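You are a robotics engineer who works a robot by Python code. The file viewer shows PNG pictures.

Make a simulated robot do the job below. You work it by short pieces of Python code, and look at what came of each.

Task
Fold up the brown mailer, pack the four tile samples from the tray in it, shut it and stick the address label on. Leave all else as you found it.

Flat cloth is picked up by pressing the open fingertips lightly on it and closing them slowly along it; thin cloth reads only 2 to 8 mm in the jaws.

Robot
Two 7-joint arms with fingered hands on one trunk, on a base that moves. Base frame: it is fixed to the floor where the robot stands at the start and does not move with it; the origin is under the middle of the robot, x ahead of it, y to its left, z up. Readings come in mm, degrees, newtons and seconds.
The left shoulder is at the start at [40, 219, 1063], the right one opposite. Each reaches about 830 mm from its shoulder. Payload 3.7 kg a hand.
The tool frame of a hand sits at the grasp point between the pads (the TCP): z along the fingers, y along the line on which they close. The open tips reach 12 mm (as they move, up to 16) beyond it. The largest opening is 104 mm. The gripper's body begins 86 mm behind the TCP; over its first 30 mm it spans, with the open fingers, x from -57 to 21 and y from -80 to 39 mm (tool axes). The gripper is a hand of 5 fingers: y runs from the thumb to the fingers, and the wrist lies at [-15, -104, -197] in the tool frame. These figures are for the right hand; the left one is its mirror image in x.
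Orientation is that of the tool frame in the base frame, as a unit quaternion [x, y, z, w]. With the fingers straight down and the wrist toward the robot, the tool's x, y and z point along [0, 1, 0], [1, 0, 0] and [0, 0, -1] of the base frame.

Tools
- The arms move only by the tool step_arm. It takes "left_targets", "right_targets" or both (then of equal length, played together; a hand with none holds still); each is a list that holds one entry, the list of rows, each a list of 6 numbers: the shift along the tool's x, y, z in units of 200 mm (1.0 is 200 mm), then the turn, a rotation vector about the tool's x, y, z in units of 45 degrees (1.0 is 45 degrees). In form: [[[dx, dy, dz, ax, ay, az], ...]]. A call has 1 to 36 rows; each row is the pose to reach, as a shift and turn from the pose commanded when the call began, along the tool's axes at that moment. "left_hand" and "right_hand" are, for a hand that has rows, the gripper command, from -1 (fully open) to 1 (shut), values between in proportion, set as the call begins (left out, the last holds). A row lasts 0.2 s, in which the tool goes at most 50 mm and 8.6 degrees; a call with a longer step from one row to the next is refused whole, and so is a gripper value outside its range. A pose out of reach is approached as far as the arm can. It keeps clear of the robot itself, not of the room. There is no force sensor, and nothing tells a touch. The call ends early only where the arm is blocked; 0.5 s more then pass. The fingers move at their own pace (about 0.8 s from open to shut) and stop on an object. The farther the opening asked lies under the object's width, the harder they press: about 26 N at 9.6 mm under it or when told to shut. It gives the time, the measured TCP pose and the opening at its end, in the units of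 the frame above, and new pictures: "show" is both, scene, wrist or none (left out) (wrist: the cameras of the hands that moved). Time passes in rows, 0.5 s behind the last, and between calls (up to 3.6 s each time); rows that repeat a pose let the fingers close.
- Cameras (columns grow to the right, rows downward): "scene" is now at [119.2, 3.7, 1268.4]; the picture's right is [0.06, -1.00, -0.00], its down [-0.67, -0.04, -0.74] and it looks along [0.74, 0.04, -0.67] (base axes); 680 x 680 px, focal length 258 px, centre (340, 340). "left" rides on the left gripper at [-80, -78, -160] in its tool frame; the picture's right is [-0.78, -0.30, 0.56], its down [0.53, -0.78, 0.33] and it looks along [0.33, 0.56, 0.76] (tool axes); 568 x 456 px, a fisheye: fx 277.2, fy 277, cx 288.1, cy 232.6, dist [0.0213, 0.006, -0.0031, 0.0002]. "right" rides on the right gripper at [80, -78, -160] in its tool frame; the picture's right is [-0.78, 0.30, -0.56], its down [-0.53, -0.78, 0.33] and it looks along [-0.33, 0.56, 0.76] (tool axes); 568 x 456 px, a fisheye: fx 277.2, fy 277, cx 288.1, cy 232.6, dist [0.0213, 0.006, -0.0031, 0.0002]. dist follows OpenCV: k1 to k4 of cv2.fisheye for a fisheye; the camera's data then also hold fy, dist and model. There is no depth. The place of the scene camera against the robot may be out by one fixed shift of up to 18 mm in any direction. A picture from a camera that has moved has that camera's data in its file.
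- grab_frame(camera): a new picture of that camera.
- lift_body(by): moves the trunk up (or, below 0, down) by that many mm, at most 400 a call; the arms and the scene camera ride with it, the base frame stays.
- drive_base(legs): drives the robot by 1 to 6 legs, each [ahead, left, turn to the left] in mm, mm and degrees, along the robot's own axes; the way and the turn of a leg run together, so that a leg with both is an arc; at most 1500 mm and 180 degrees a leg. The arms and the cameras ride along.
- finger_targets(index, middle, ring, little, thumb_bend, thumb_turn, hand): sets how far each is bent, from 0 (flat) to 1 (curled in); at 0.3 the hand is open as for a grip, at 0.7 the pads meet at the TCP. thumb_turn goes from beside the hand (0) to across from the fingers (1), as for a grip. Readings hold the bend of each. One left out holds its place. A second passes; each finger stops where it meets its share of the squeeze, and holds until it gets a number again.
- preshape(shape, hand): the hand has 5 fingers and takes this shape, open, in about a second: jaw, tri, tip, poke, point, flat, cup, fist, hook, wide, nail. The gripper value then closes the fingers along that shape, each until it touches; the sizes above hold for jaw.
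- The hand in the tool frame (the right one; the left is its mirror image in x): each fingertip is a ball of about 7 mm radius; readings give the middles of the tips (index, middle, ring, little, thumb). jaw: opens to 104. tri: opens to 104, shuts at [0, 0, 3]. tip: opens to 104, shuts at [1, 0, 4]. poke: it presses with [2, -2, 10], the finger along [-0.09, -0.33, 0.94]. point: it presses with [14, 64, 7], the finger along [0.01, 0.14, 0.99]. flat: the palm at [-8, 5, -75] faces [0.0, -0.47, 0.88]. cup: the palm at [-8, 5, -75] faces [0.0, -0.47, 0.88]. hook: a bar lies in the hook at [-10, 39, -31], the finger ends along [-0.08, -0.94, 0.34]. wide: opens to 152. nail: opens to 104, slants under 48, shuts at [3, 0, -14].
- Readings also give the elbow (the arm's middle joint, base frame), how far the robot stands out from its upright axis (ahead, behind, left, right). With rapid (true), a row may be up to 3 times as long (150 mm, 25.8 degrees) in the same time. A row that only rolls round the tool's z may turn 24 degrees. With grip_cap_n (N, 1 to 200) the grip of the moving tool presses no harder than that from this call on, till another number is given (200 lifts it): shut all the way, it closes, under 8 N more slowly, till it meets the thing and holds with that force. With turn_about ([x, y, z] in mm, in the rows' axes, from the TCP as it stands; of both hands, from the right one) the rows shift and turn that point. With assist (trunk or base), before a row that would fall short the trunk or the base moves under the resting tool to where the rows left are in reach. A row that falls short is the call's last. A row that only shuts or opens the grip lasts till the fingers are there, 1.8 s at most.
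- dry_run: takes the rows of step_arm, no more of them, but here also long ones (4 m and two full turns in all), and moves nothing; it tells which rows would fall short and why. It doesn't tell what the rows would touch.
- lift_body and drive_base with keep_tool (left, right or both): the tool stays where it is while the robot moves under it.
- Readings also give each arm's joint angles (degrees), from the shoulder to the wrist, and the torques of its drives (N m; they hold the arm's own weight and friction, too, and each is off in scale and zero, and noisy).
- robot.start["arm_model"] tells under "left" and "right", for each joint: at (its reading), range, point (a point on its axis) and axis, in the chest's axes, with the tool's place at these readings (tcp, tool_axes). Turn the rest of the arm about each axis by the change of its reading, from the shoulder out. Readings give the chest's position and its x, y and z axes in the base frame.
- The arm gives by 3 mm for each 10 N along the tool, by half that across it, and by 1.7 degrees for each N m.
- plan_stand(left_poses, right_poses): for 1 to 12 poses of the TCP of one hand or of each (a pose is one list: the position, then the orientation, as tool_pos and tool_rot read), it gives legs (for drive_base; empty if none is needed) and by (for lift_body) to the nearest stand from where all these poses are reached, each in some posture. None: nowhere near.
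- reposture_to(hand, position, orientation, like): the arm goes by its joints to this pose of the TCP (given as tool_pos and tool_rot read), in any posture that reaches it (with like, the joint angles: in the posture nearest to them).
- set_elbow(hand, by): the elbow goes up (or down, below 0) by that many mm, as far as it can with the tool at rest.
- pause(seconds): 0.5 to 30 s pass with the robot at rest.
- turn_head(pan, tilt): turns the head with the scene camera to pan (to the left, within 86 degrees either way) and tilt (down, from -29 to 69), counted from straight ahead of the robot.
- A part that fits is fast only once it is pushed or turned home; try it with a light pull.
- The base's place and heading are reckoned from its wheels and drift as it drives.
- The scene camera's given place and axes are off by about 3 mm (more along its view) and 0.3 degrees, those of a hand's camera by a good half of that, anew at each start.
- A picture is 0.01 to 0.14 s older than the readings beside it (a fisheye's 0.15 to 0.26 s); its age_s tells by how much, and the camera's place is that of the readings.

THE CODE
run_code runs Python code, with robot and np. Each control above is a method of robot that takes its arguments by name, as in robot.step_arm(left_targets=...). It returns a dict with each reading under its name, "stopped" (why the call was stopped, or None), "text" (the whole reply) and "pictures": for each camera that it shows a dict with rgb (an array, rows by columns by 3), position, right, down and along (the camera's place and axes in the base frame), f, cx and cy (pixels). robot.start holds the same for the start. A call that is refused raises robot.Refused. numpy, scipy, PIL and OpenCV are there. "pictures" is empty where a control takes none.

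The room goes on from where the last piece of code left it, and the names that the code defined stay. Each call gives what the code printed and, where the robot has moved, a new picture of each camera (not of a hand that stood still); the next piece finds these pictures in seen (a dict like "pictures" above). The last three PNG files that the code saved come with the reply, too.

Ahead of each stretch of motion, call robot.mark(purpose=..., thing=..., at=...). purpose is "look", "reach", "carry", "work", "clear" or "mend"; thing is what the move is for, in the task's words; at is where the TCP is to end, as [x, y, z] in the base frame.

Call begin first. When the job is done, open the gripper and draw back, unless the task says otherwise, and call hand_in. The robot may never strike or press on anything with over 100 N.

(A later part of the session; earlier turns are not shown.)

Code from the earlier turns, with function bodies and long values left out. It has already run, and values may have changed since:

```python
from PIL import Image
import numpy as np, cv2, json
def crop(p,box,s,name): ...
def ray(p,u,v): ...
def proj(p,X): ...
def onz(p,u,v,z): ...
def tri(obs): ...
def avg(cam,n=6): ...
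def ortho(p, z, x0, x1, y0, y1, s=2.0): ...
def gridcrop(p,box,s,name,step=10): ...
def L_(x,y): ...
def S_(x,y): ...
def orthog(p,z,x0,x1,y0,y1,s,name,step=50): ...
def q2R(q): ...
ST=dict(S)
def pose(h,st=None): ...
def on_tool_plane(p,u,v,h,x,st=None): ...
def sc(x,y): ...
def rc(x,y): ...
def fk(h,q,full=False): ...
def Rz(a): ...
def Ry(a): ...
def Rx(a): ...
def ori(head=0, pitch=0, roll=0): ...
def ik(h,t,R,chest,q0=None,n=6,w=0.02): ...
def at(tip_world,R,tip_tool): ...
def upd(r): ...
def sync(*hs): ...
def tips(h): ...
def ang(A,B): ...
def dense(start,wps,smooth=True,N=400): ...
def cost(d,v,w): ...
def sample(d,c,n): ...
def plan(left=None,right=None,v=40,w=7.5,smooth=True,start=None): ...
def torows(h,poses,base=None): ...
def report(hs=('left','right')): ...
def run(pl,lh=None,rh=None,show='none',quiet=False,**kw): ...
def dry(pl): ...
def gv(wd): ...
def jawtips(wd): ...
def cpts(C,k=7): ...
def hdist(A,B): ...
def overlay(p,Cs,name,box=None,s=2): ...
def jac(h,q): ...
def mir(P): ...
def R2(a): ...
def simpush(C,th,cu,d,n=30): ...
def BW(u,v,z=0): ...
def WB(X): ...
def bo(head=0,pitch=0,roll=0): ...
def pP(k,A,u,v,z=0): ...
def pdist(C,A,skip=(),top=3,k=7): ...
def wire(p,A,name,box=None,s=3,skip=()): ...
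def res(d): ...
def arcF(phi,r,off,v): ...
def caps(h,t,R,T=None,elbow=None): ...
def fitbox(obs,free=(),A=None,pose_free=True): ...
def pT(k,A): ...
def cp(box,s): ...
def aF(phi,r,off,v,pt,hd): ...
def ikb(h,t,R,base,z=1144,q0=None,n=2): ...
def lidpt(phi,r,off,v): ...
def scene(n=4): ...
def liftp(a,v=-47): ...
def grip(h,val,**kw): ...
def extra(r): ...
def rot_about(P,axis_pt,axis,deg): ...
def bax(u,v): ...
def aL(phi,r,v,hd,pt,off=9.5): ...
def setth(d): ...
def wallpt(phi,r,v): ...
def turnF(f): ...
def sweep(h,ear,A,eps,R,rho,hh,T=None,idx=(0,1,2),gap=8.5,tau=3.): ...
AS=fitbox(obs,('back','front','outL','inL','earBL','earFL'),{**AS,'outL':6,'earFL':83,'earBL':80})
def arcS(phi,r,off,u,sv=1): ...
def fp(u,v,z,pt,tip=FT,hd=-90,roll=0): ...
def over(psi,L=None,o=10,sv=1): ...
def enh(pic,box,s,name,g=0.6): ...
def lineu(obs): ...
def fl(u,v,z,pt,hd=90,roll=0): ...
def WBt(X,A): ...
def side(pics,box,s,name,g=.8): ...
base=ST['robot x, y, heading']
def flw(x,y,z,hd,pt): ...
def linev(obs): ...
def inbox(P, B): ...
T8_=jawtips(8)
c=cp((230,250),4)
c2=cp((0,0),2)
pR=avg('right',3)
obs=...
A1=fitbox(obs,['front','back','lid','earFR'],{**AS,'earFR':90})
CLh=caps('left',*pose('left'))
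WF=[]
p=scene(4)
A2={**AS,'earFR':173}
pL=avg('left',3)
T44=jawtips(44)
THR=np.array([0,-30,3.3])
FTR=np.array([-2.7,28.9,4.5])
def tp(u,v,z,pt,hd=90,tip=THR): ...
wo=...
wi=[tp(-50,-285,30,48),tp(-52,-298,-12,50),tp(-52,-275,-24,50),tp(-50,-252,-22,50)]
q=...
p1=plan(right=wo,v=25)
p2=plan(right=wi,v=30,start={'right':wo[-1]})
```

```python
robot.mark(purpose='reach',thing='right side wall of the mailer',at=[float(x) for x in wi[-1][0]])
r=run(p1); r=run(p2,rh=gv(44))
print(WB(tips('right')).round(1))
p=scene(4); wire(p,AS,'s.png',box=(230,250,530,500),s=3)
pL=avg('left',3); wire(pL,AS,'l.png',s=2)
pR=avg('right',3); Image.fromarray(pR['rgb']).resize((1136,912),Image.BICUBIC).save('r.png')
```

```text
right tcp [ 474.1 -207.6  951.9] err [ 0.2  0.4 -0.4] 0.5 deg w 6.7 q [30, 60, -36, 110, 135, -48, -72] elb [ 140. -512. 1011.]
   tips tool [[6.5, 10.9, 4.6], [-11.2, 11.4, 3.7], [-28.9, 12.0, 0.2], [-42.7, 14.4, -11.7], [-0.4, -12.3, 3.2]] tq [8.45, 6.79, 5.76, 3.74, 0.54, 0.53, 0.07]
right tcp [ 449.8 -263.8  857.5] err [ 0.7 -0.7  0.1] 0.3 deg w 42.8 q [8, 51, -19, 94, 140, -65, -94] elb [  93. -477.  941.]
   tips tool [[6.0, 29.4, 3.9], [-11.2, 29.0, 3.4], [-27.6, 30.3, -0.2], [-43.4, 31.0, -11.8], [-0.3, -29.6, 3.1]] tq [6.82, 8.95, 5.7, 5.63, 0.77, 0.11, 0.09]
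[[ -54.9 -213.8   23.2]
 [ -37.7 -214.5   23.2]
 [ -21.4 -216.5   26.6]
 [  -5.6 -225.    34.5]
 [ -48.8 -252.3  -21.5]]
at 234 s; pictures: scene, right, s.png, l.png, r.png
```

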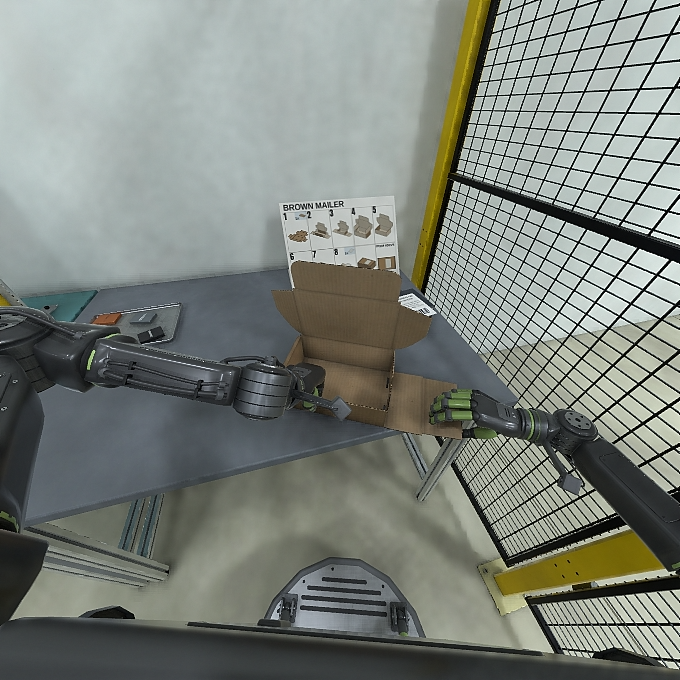

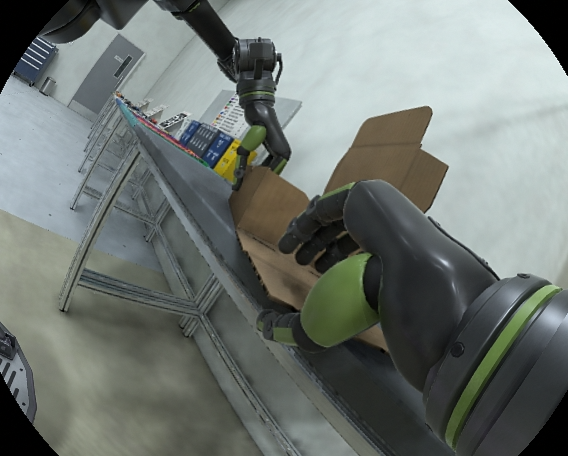

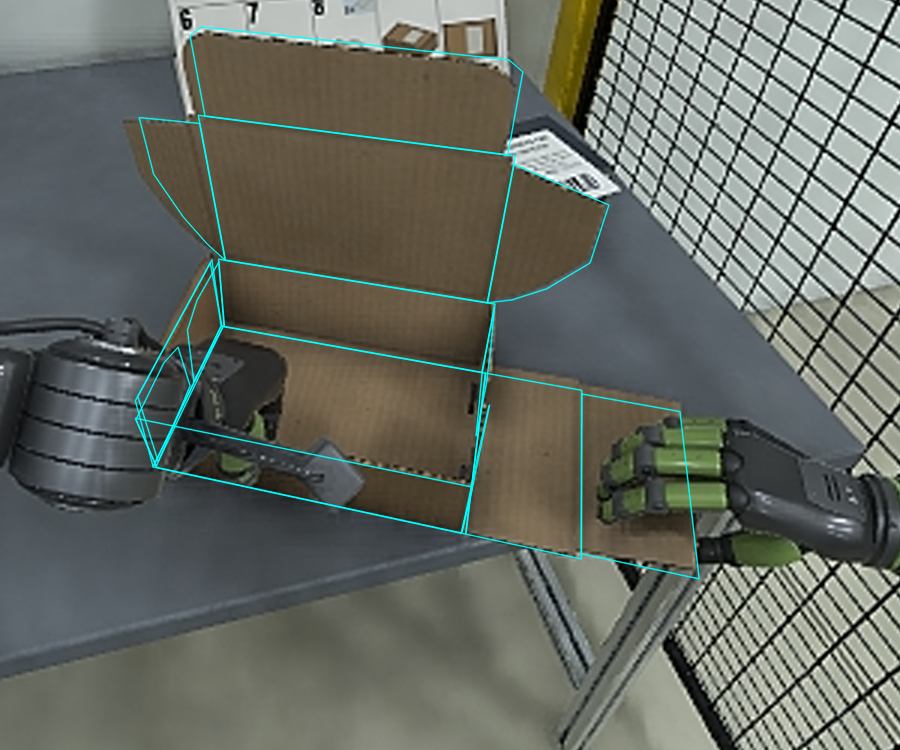

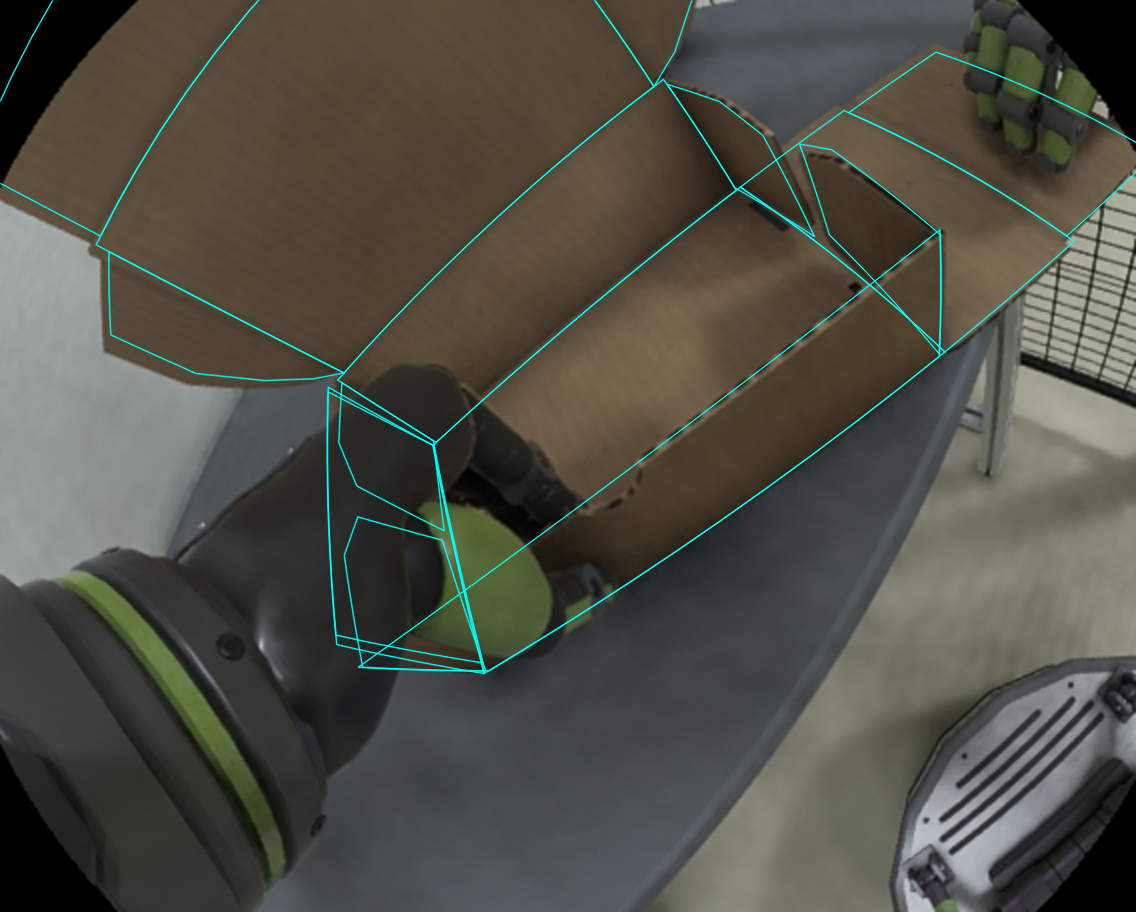

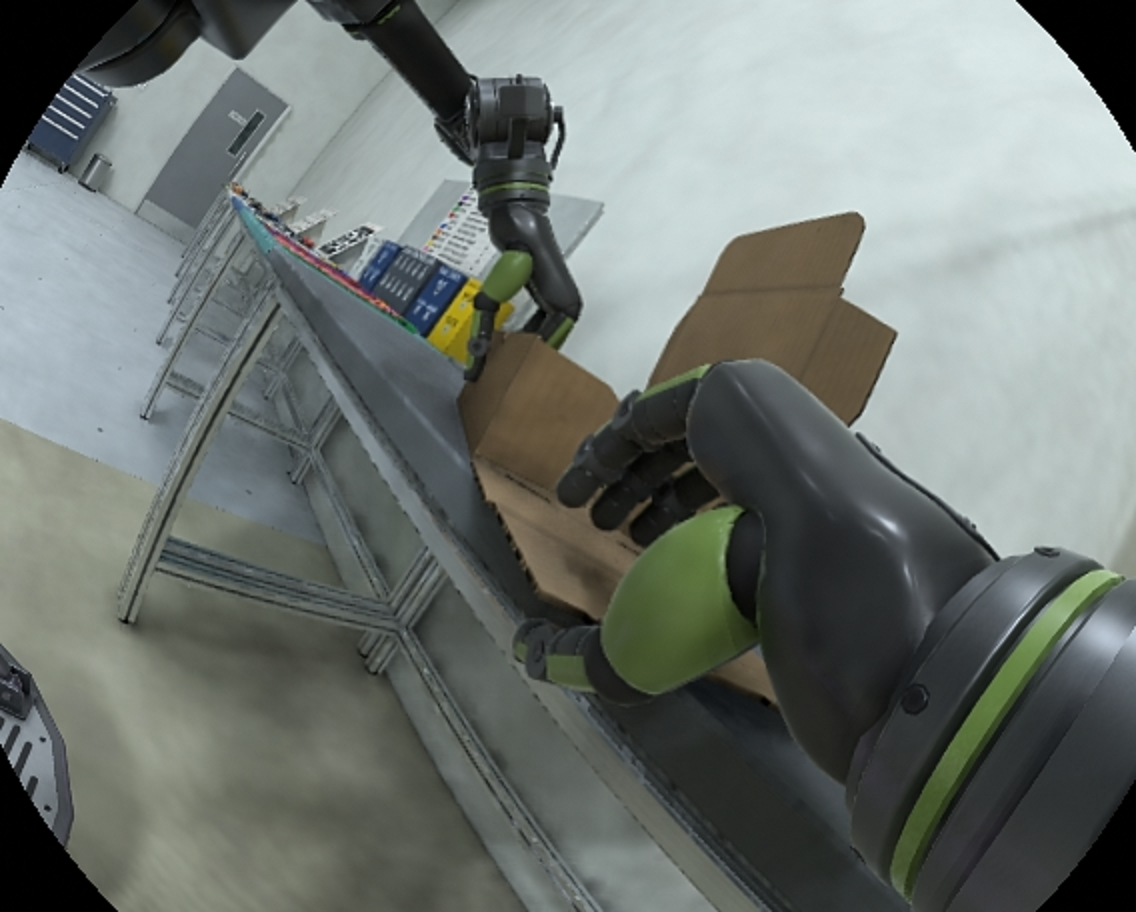

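```python
def ta(phi,r_,u,pt,off=10):
    R=bo(90,pt,0); return (at(arcS(phi,r_,off,u,-1),R,THR),R)
wa=[ta(0,133,-49,50),ta(15,131,-47,50),ta(35,129,-45,50),ta(58,127,-42,48),ta(84,126,-38,46)]
def fpr(u,v,z,pt,hd=90,tip=FTR):
    R=bo(hd,pt,0); return (at(BW(u,v,z),R,tip),R)
wb=[fpr(-32,-160,166,50),fpr(-14,-225,152,50),fpr(0,-256,128,50)]
p1=plan(right=wa,v=22); p2=plan(right=wb,v=38,start={'right':wa[-1]})
d=dry({'right':p1['right']+p2['right']}); assert 'every row' in d['text']
print(min(pdist(caps('right',t,R,T44),AS,skip=('inR','outR'),top=1)[0] for t,R in p1['right']+p2['right']))
robot.mark(purpose='work',thing='right side wall of the mailer',at=[float(x) for x in wa[-1][0]])
r=run(p1); p0=scene(3); report(['left'])
robot.mark(purpose='reach',thing='right side wall of the mailer',at=[float(x) for x in wb[-1][0]])
r=run(p2)
gridcrop(p0,(230,250,530,480),3,'s0.png')
p=scene(4); gridcrop(p,(230,250,530,480),4,'s.png')
pL=avg('left',3); pR=avg('right',3); Image.fromarray(pL['rgb']).resize((1136,912),Image.BICUBIC).save('l.png')
```

```text
17 rows; every row is in reach
right fingertips at the last pose, as now bent (base frame): [[480.0, -297.0, 983.0], [496.0, -303.0, 983.0], [511.0, -311.0, 987.0], [522.0, -324.0, 995.0], [472.0, -335.0, 939.0]]
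(42.7, 'earFR', 'th')
right tcp [ 500.4 -161.1 1003.6] err [0.7 0.7 1.2] 0.2 deg w 43.8 q [36, 51, -35, 111, 125, -46, -58] elb [ 185. -490.  984.]
   tips tool [[6.0, 29.4, 3.9], [-11.2, 29.0, 3.4], [-27.6, 30.3, -0.2], [-43.4, 31.0, -11.8], [0.5, -28.6, 3.5]] tq [9.24, 5.84, 6.23, 4.72, 0.56, 1.31, -0.04]
left tcp [515.9  -2.8 887.8] err [ 0.3 -2.1  9.5] 0.9 deg w 0.0 q [91, 40, -106, 131, 38, -73, 89] elb [ 458.  342. 1145.]
   tips tool [[-3.0, 4.0, 3.5], [11.0, 3.1, 3.7], [28.0, 2.9, 0.4], [43.1, 0.8, -12.3], [0.8, -8.2, 2.6]] tq [3.18, 0.73, 0.02, -1.06, 1.34, -0.39, -0.05]
right tcp [ 478.1 -319.3  962.1] err [-0.3  0.4 -1. ] 0.3 deg w 43.6 q [20, 58, -17, 90, 145, -71, -82] elb [ 124. -508.  987.]
   tips tool [[6.0, 29.4, 3.9], [-11.2, 29.0, 3.4], [-27.6, 30.3, -0.2], [-43.4, 31.0, -11.8], [0.2, -30.9, 3.4]] tq [8.4, 9.83, 6.16, 4.83, 0.71, 0.49, 0.07]
at 239 s; pictures: scene, right, s0.png, s.png, l.png
```

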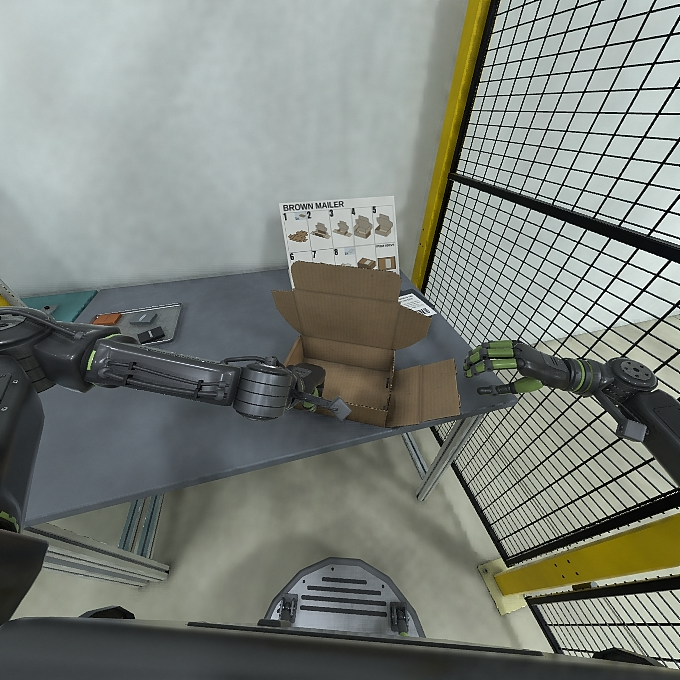

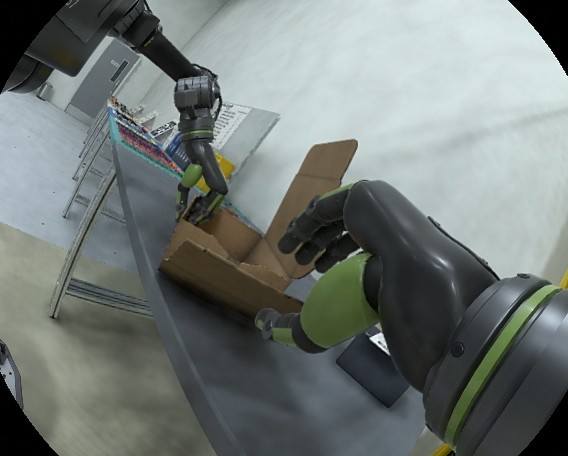

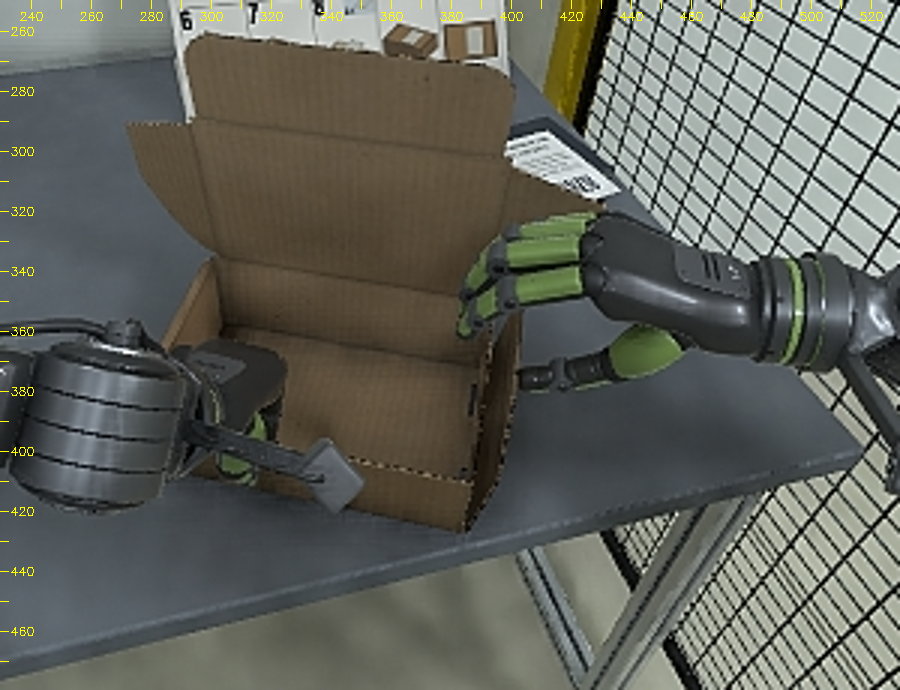

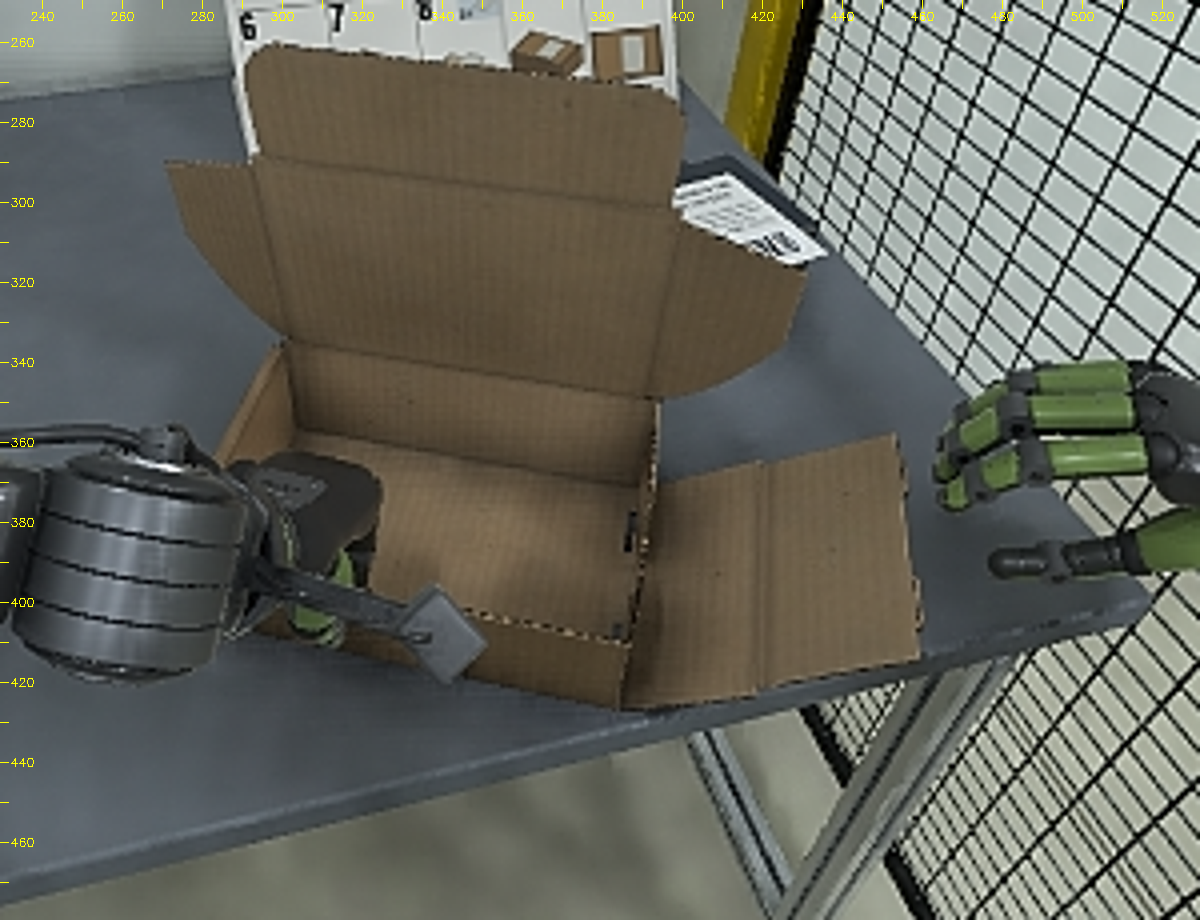

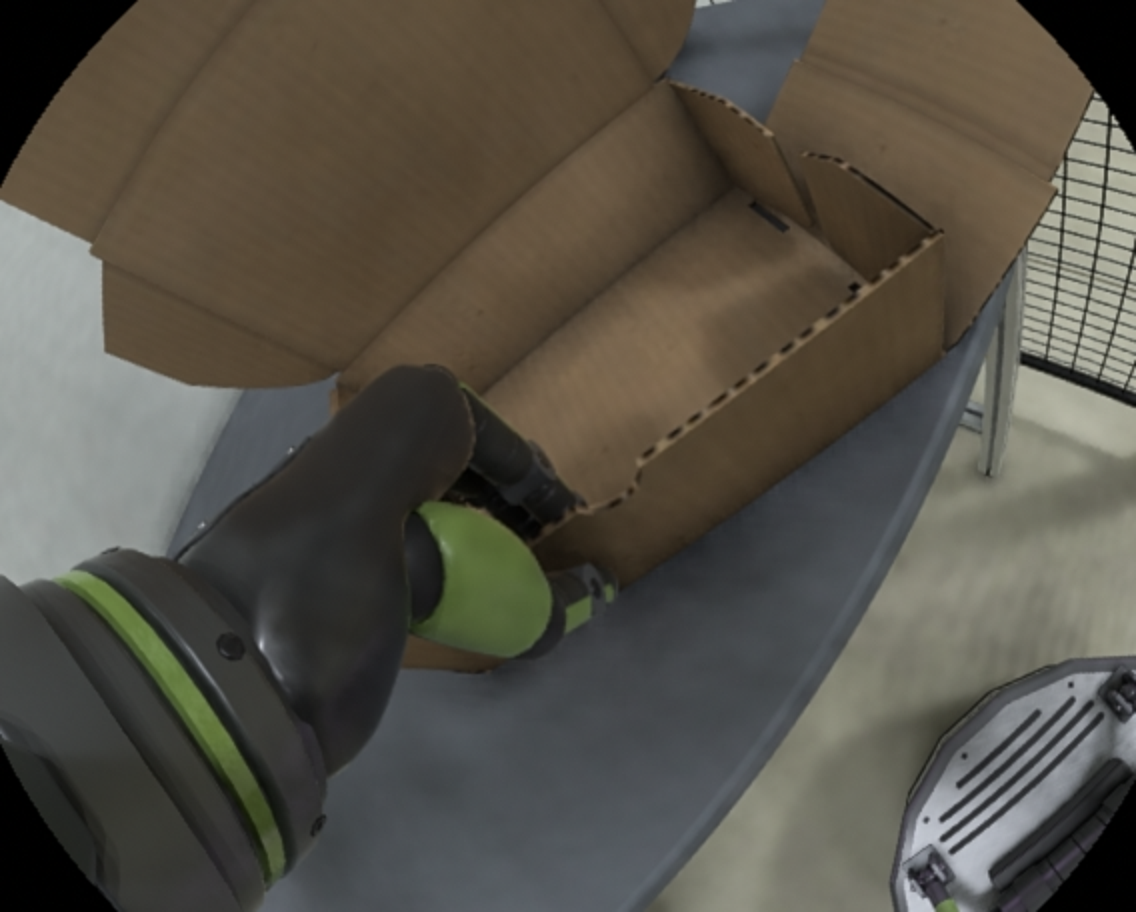

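```python
c=cp((230,250),4)
obs=[(p,c(919,657),'inR',(-72,-272)),(p,c(894,434),'inR',(72,-272)),(p,c(757,694),'outR',(-76,-194.5)),(p,c(620,709),'base',(-77,-117,-1.2)),(pL,c2(946,353),'base',(-77,-117,-1.2)),(pL,c2(941,233),'front',(-149,-116)),(p,c(630,643),'front',(-149,-116)),(pL,c2(770,217),'base',(40,-113.5)),(p,c(630,531),'base',(40,-113.5)),
     (p,c(656,399),'back',(151,-113)),(pL,c2(668,80),'back',(151,-113)),(pL,c2(1057,190),'outR',(-76,-194.5)),(pL,c2(796,60),'outR',(76,-194.5)),(pR,(158,270),'base',(-77,-117,-1.2)),(pR,(187,239),'inR',(-72,-272)),(p,c(296,429),'base',(76,110))]
A1=fitbox(obs,['front','back','outR','inR'],{**AS,'outR':35}); AS.update(A1)
print(WB(pP('inR',AS,0,-272)))
U0=8
wl=[fpr(U0,-262,90,52),fpr(U0,-250,66,52),fpr(U0,-232,72,52),fpr(U0,-212,94,52),fpr(U0,-175,117,52),fpr(U0,-150,125,50),fpr(U0,*over(0,sv=-1),46),fpr(U0,*over(30,sv=-1),32),fpr(U0,*over(60,sv=-1),17)]
CLh=caps('left',*pose('left')); 
for t,R in wl[-3:]+[fpr(U0,*over(90,sv=-1),3),fpr(U0,*over(120,sv=-1),0)]:
    C=caps('right',t,R,T44); print(WB(t).round(),hdist(C,CLh),pdist(C,AS,skip=('outR','inR'),top=3))
pl=plan(right=wl,v=25); d=dry(pl)
```

```text
C [579.9 -60.4] th -20.8 {'back': 89.0, 'lid': 11, 'front': 81.5, 'earBR': 89, 'earBL': 90, 'earFR': 86, 'earFL': 90, 'wingR': 2.5, 'wingL': -21.1, 'tuck': 0.8, 'tilt': 0, 'outL': 90, 'inL': 178, 'outR': 31.7, 'inR': 7.9} res [ 0.1  1.1  0.3  0.8  1.   0.8 -0.9  0.9 -2.3  1.7  0.2 -1.1 -0.2  2.
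 -0.2  0.3  0.9  2.  -0.1  2.6 -2.1  1.1 -0.7 -4.2  2.5  1.7  1.  -1.9
  0.3 -0.5  2.7  1.3]
[-4.13007731e-15 -2.42983901e+02  8.93385286e+01]
[   5. -149.  111.] (136.2, 'f0', 'palm') [(-0.9, 'wingR', 'p3'), (24.3, 'lid', 'f3'), (41.6, 'earFR', 'th')]
[   5. -126.  114.] (112.6, 'f0', 'palm') [(-7.5, 'wingR', 'palm'), (5.1, 'lid', 'p3'), (32.1, 'earFR', 'th')]
[   5. -108.  105.] (94.7, 'f0', 'palm') [(-5.1, 'wingR', 'palm'), (-3.9, 'lid', 'palm'), (17.7, 'tuck', 'back')]
[   5. -100.   90.] (76.4, 'p0', 'palm') [(-2.0, 'lid', 'palm'), (0.5, 'wingR', 'palm'), (13.8, 'earBR', 'th')]
[   5. -102.   69.] (77.8, 'p0', 'palm') [(-4.1, 'wingR', 'wrist'), (1.8, 'lid', 'palm'), (5.9, 'earBR', 'th')]
14 rows; every row is in reach
right fingertips at the last pose, as now bent (base frame): [[551.0, -134.0, 965.0], [567.0, -140.0, 965.0], [583.0, -146.0, 969.0], [596.0, -154.0, 981.0], [535.0, -189.0, 949.0]]
at 239 s; pictures: scene
```

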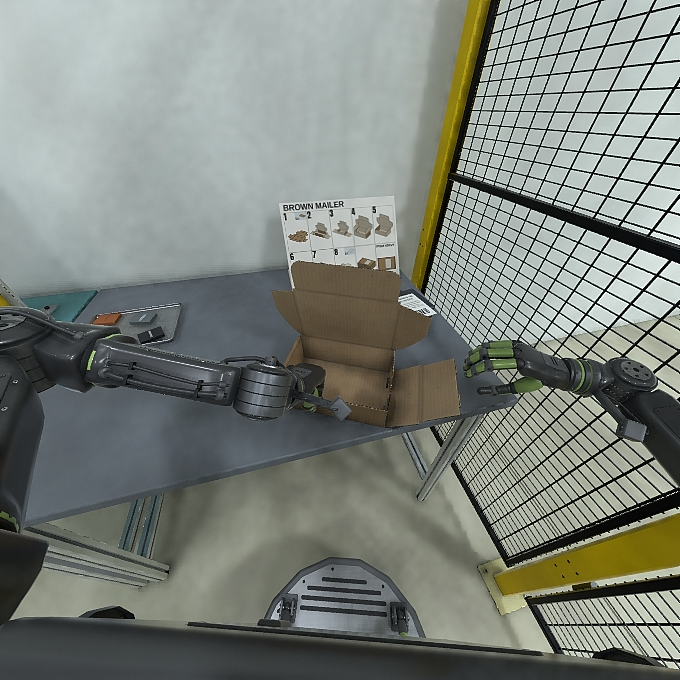

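```python
pR=avg('right',6); pL=avg('left',6); p=scene(6)
enh(pR,(150,130,380,330),5,'r.png',g=.8)
gridcrop(p,(370,260,470,380),8,'s.png')
enh(pL,(0,0,420,200),2.7,'l.png',g=.8)
```

```text
at 239 s; pictures: r.png, s.png, l.png
```

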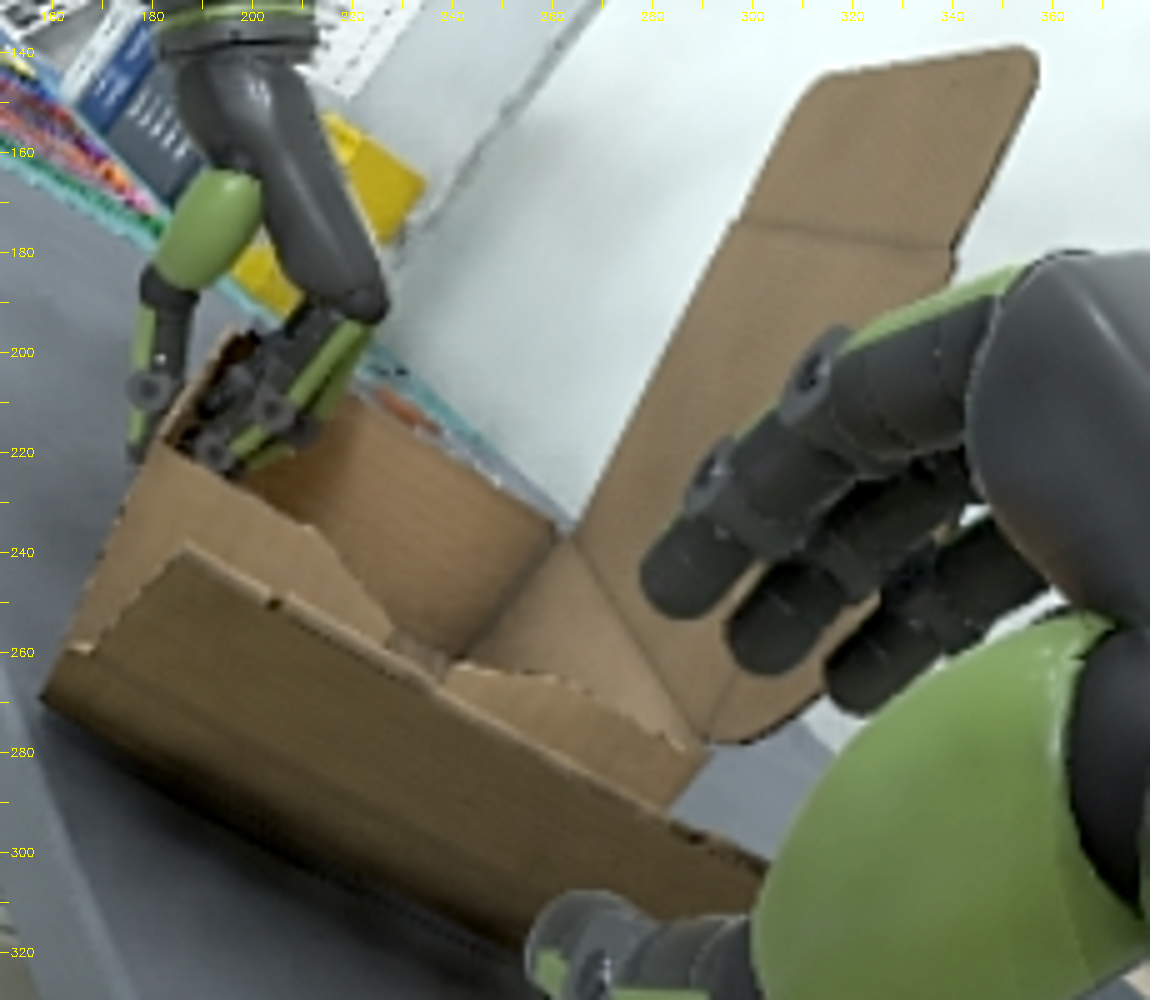

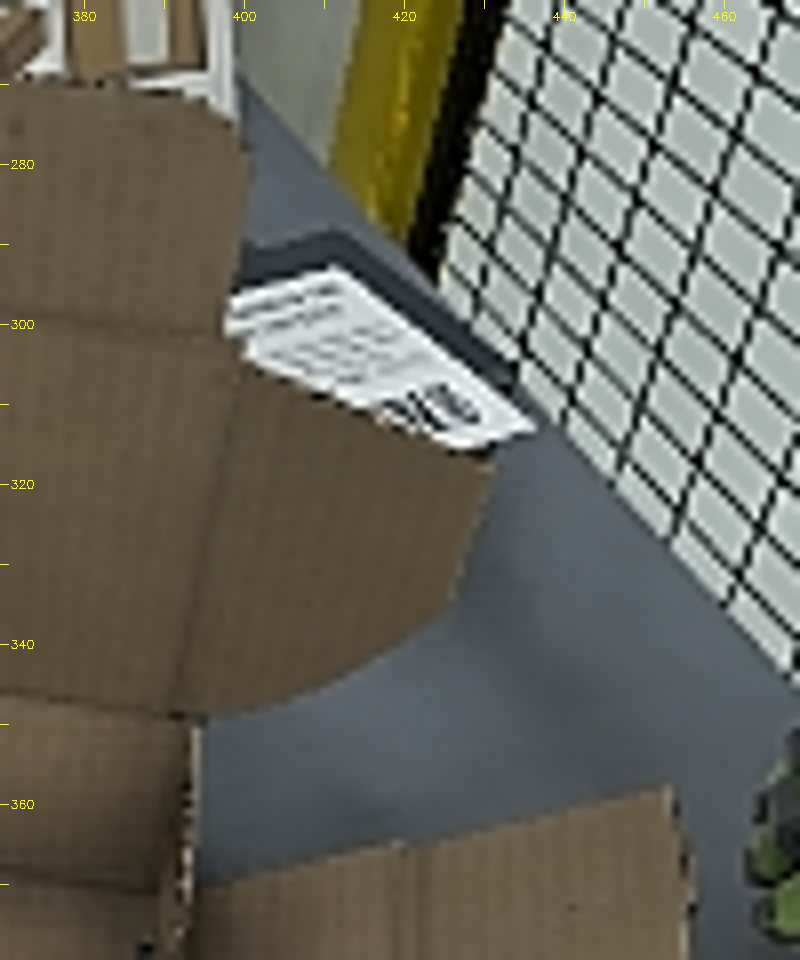

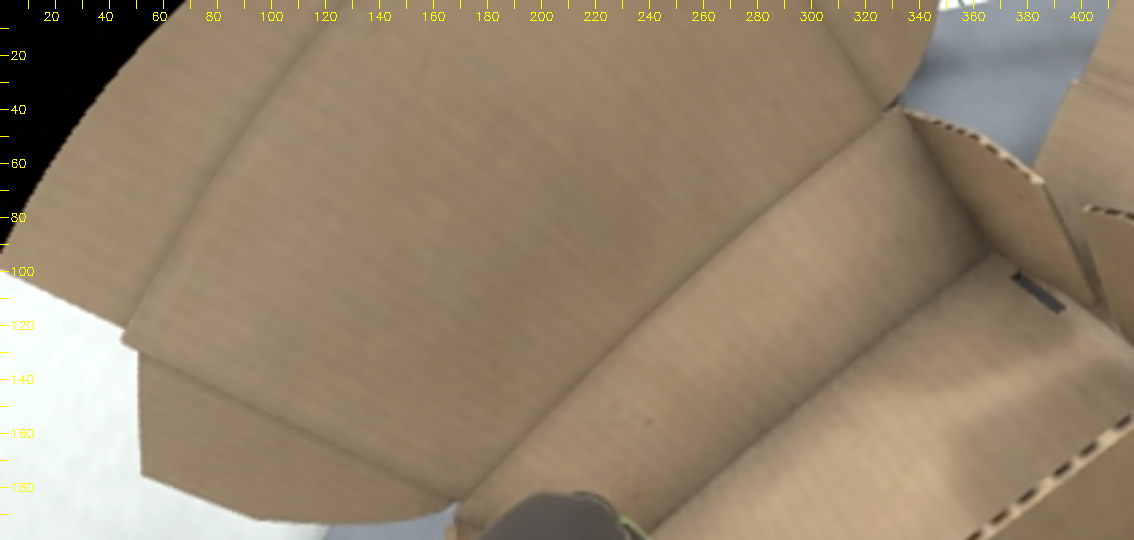

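```python
cr=cp((150,130),5); cs=cp((370,260),8); cl=cp((0,0),2.7); c=cp((230,250),4)
for nm,o in [('lid hinge R',[(pR,*cr(708,741)),(p,*cs(170,714)),(pL,*cl(886,110))]),('lid top R',[(pR,*cr(951,248)),(p,*cs(226,335))]),('lid top L',[(pR,*cr(735,220)),(p,*c(252,157)),(pL,*cl(122,340))]),('lid hinge L',[(pR,*cr(575,535)),(p,*c(288,341)),(pL,*cl(462,502))]),
    ('inner corner',[(p,*cs(670,787)),(pR,*cr(768,862))]),('back floor R',[(p,*cs(160,890)),(pL,*cl(992,253))]),('front top R',[(p,*c(630,643)),(pL,*c2(941,233)),(pR,*cr(163,445))]),('out top front',[(p,*c(757,694)),(pL,*c2(1057,190)),(pR,*cr(72,650))])]:
    X,e=tri(o); print(nm,WB(X).round(1),np.round(e,1))
```

```text
lid hinge R [  80.5 -108.3   78.7] [0.9 2.8 3.3]
lid top R [  55.4 -102.5  228.4] [0.1 0.1]
lid top L [ 54.9 109.7 224.4] [2.5 1.8 3.8]
lid hinge L [ 79.  112.7  78.2] [1.5 3.6 4.6]
inner corner [  51.7 -235.7   98.6] [9.1 9.1]
back floor R [  82.9 -114.8   -1.4] [3. 3.]
front top R [ -84.2 -116.4   70.6] [2.4 1.5 0.8]
out top front [ -77.1 -181.2   39.6] [2.4 1.3 1.1]
at 239 s; pictures: none, as the robot has not moved
```

```python
AS.update(back=87,lid=12.6)
FM=np.array([-11,29,4.])
def fm(u,v,z,pt,hd): 
    R=bo(hd,pt,0); return (at(BW(u,v,z),R,FM),R)
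wp=[fm(5,-185,170,50,78),fm(30,-85,188,50,60),fm(52,-58,187,50,54),fm(88,-55,184,50,54),fm(120,-55,178,50,54)]
wq=[fm(60,-95,182,50,62),fm(15,-190,165,50,80),fpr(-6,-254,126,51)]
p1=plan(right=wp,v=32); p2=plan(right=wq,v=40,start={'right':wp[-1]})
d=dry({'right':p1['right']+p2['right']})
A3={**AS,'back':84,'lid':-18}; A4={**AS,'back':84,'lid':-2}
for t,R in p1['right']: C=caps('right',t,R,T44); print(WB(t).round(),hdist(C,CLh)[0],pdist(C,AS,top=2),pdist(C,A3,top=2))
for t,R in p2['right']: C=caps('right',t,R,T44); print(WB(t).round(),pdist(C,A4,top=2))
```

```text
19 rows; every row is in reach
right fingertips at the last pose, as now bent (base frame): [[475.0, -292.0, 981.0], [491.0, -298.0, 981.0], [506.0, -307.0, 985.0], [517.0, -320.0, 993.0], [467.0, -330.0, 936.0]]
[  -5. -267.  117.] 231.8 [(26.9, 'inR', 'th'), (75.4, 'wingR', 'f2')] [(26.9, 'inR', 'th'), (98.4, 'outR', 'th')]
[  -8. -245.  132.] 211.5 [(11.2, 'inR', 'th'), (58.6, 'wingR', 'f2')] [(11.2, 'inR', 'th'), (88.3, 'outR', 'th')]
[ -10. -217.  146.] 190.4 [(23.1, 'inR', 'th'), (39.4, 'wingR', 'f3')] [(23.1, 'inR', 'th'), (81.2, 'outR', 'th')]
[ -10. -187.  155.] 173.0 [(20.1, 'wingR', 'f3'), (47.5, 'inR', 'th')] [(47.5, 'inR', 'th'), (79.3, 'outR', 'th')]
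[  -7. -156.  162.] 155.4 [(13.3, 'wingR', 'f3'), (42.0, 'lid', 'f2')] [(70.9, 'inR', 'thenar'), (72.5, 'earFR', 'th')]
[  -0. -126.  166.] 135.8 [(7.8, 'wingR', 'f3'), (20.4, 'lid', 'f2')] [(64.3, 'earFR', 'th'), (68.5, 'earBR', 'th')]
[ 10. -97. 168.] 111.6 [(-1.0, 'lid', 'f3'), (-1.0, 'wingR', 'f3')] [(64.1, 'earBR', 'th'), (67.7, 'earFR', 'th')]
[ 27. -71. 168.] 72.2 [(-9.4, 'tuck', 'p3'), (-8.8, 'lid', 'p3')] [(56.9, 'lid', 'f3'), (60.6, 'wingR', 'f3')]
[ 58. -66. 165.] 80.4 [(-9.3, 'lid', 'p0'), (-9.2, 'tuck', 'p1')] [(28.0, 'lid', 'f3'), (36.6, 'wingR', 'f3')]
[ 85. -66. 161.] 93.9 [(-15.2, 'tuck', 'back'), (-8.7, 'lid', 'th')] [(2.3, 'lid', 'f3'), (16.6, 'tuck', 'f3')]
[ 98. -66. 158.] 101.9 [(-17.8, 'wingR', 'thenar'), (-14.9, 'lid', 'thenar')] [(-8.3, 'lid', 'f3'), (5.1, 'tuck', 'f3')]
[ 83. -74. 160.] [(-9.3, 'lid', 'p2'), (-5.8, 'tuck', 'p2')]
[ 56. -94. 162.] [(-4.7, 'lid', 'f3'), (-4.1, 'wingR', 'f3')]
[  29. -124.  162.] [(19.3, 'wingR', 'f3'), (28.1, 'lid', 'f2')]
[  14. -160.  157.] [(32.1, 'wingR', 'f3'), (56.0, 'lid', 'f2')]
[   3. -197.  149.] [(36.6, 'inR', 'th'), (45.0, 'wingR', 'f3')]
[  -4. -233.  135.] [(9.4, 'inR', 'th'), (68.4, 'wingR', 'f3')]
[  -8. -261.  117.] [(20.9, 'inR', 'th'), (88.4, 'wingR', 'f3')]
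[  -9. -276.  106.] [(26.0, 'inR', 'f1'), (97.3, 'outR', 'f1')]
at 239 s; pictures: scene
```

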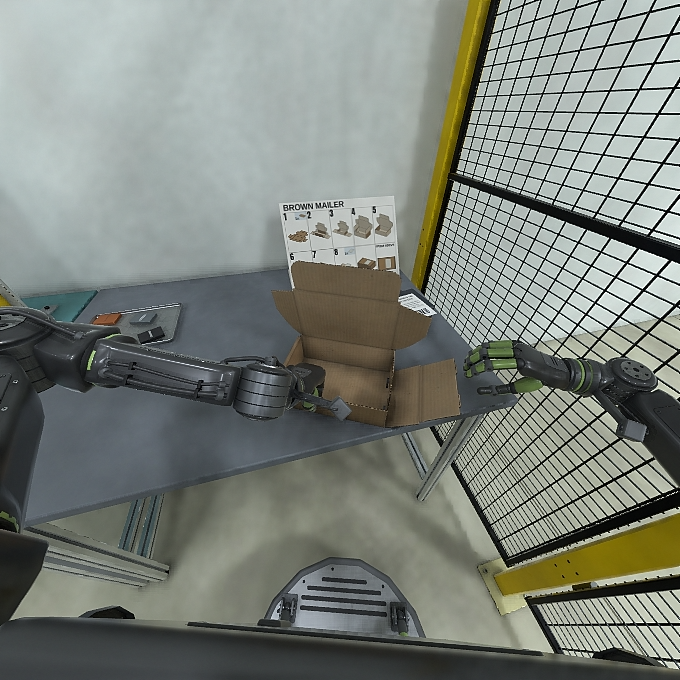

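```python
wp=[fm(6,-215,160,50,84),fm(8,-160,174,50,74),fm(28,-85,178,50,60),fm(52,-58,176,50,54),fm(85,-55,174,50,54),fm(110,-55,169,50,54)]
wq=[fm(55,-95,176,50,62),fm(12,-190,170,50,80),fpr(-6,-256,134,51)]
p1=plan(right=wp,v=32); p2=plan(right=wq,v=40,start={'right':wp[-1]})
robot.mark(purpose='work',thing='lid of the mailer',at=[float(x) for x in wp[-1][0]])
r=run({'right':p1['right']+p2['right']}); report(['left'])
p=scene(4); gridcrop(p,(230,230,530,460),4,'s.png')
pL=avg('left',3); pR=avg('right',3); enh(pR,(150,110,410,330),4.4,'r.png',g=.8); Image.fromarray(pL['rgb']).resize((1136,912),Image.BICUBIC).save('l.png')
```

```text
right tcp [ 473.2 -316.7  969.7] err [0.2 0.2 1. ] 0.2 deg w 43.9 q [17, 54, -10, 92, 141, -73, -79] elb [ 124. -496.  972.]
   tips tool [[6.0, 29.4, 3.9], [-11.2, 29.0, 3.4], [-27.6, 30.3, -0.2], [-42.6, 32.4, -11.9], [0.2, -30.9, 3.4]] tq [7.98, 9.81, 5.2, 4.31, 0.77, 0.31, 0.1]
left tcp [515.8  -2.8 887.6] err [ 0.2 -2.1  9.3] 0.9 deg w 0.0 q [91, 40, -106, 131, 38, -73, 89] elb [ 456.  343. 1147.]
   tips tool [[-3.0, 4.0, 3.5], [11.0, 3.1, 3.7], [28.0, 2.9, 0.4], [43.1, 0.8, -12.3], [0.8, -8.2, 2.6]] tq [3.09, -0.04, 0.27, -0.97, 1.25, -0.43, -0.02]
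at 244 s; pictures: scene, right, s.png, r.png, l.png
```

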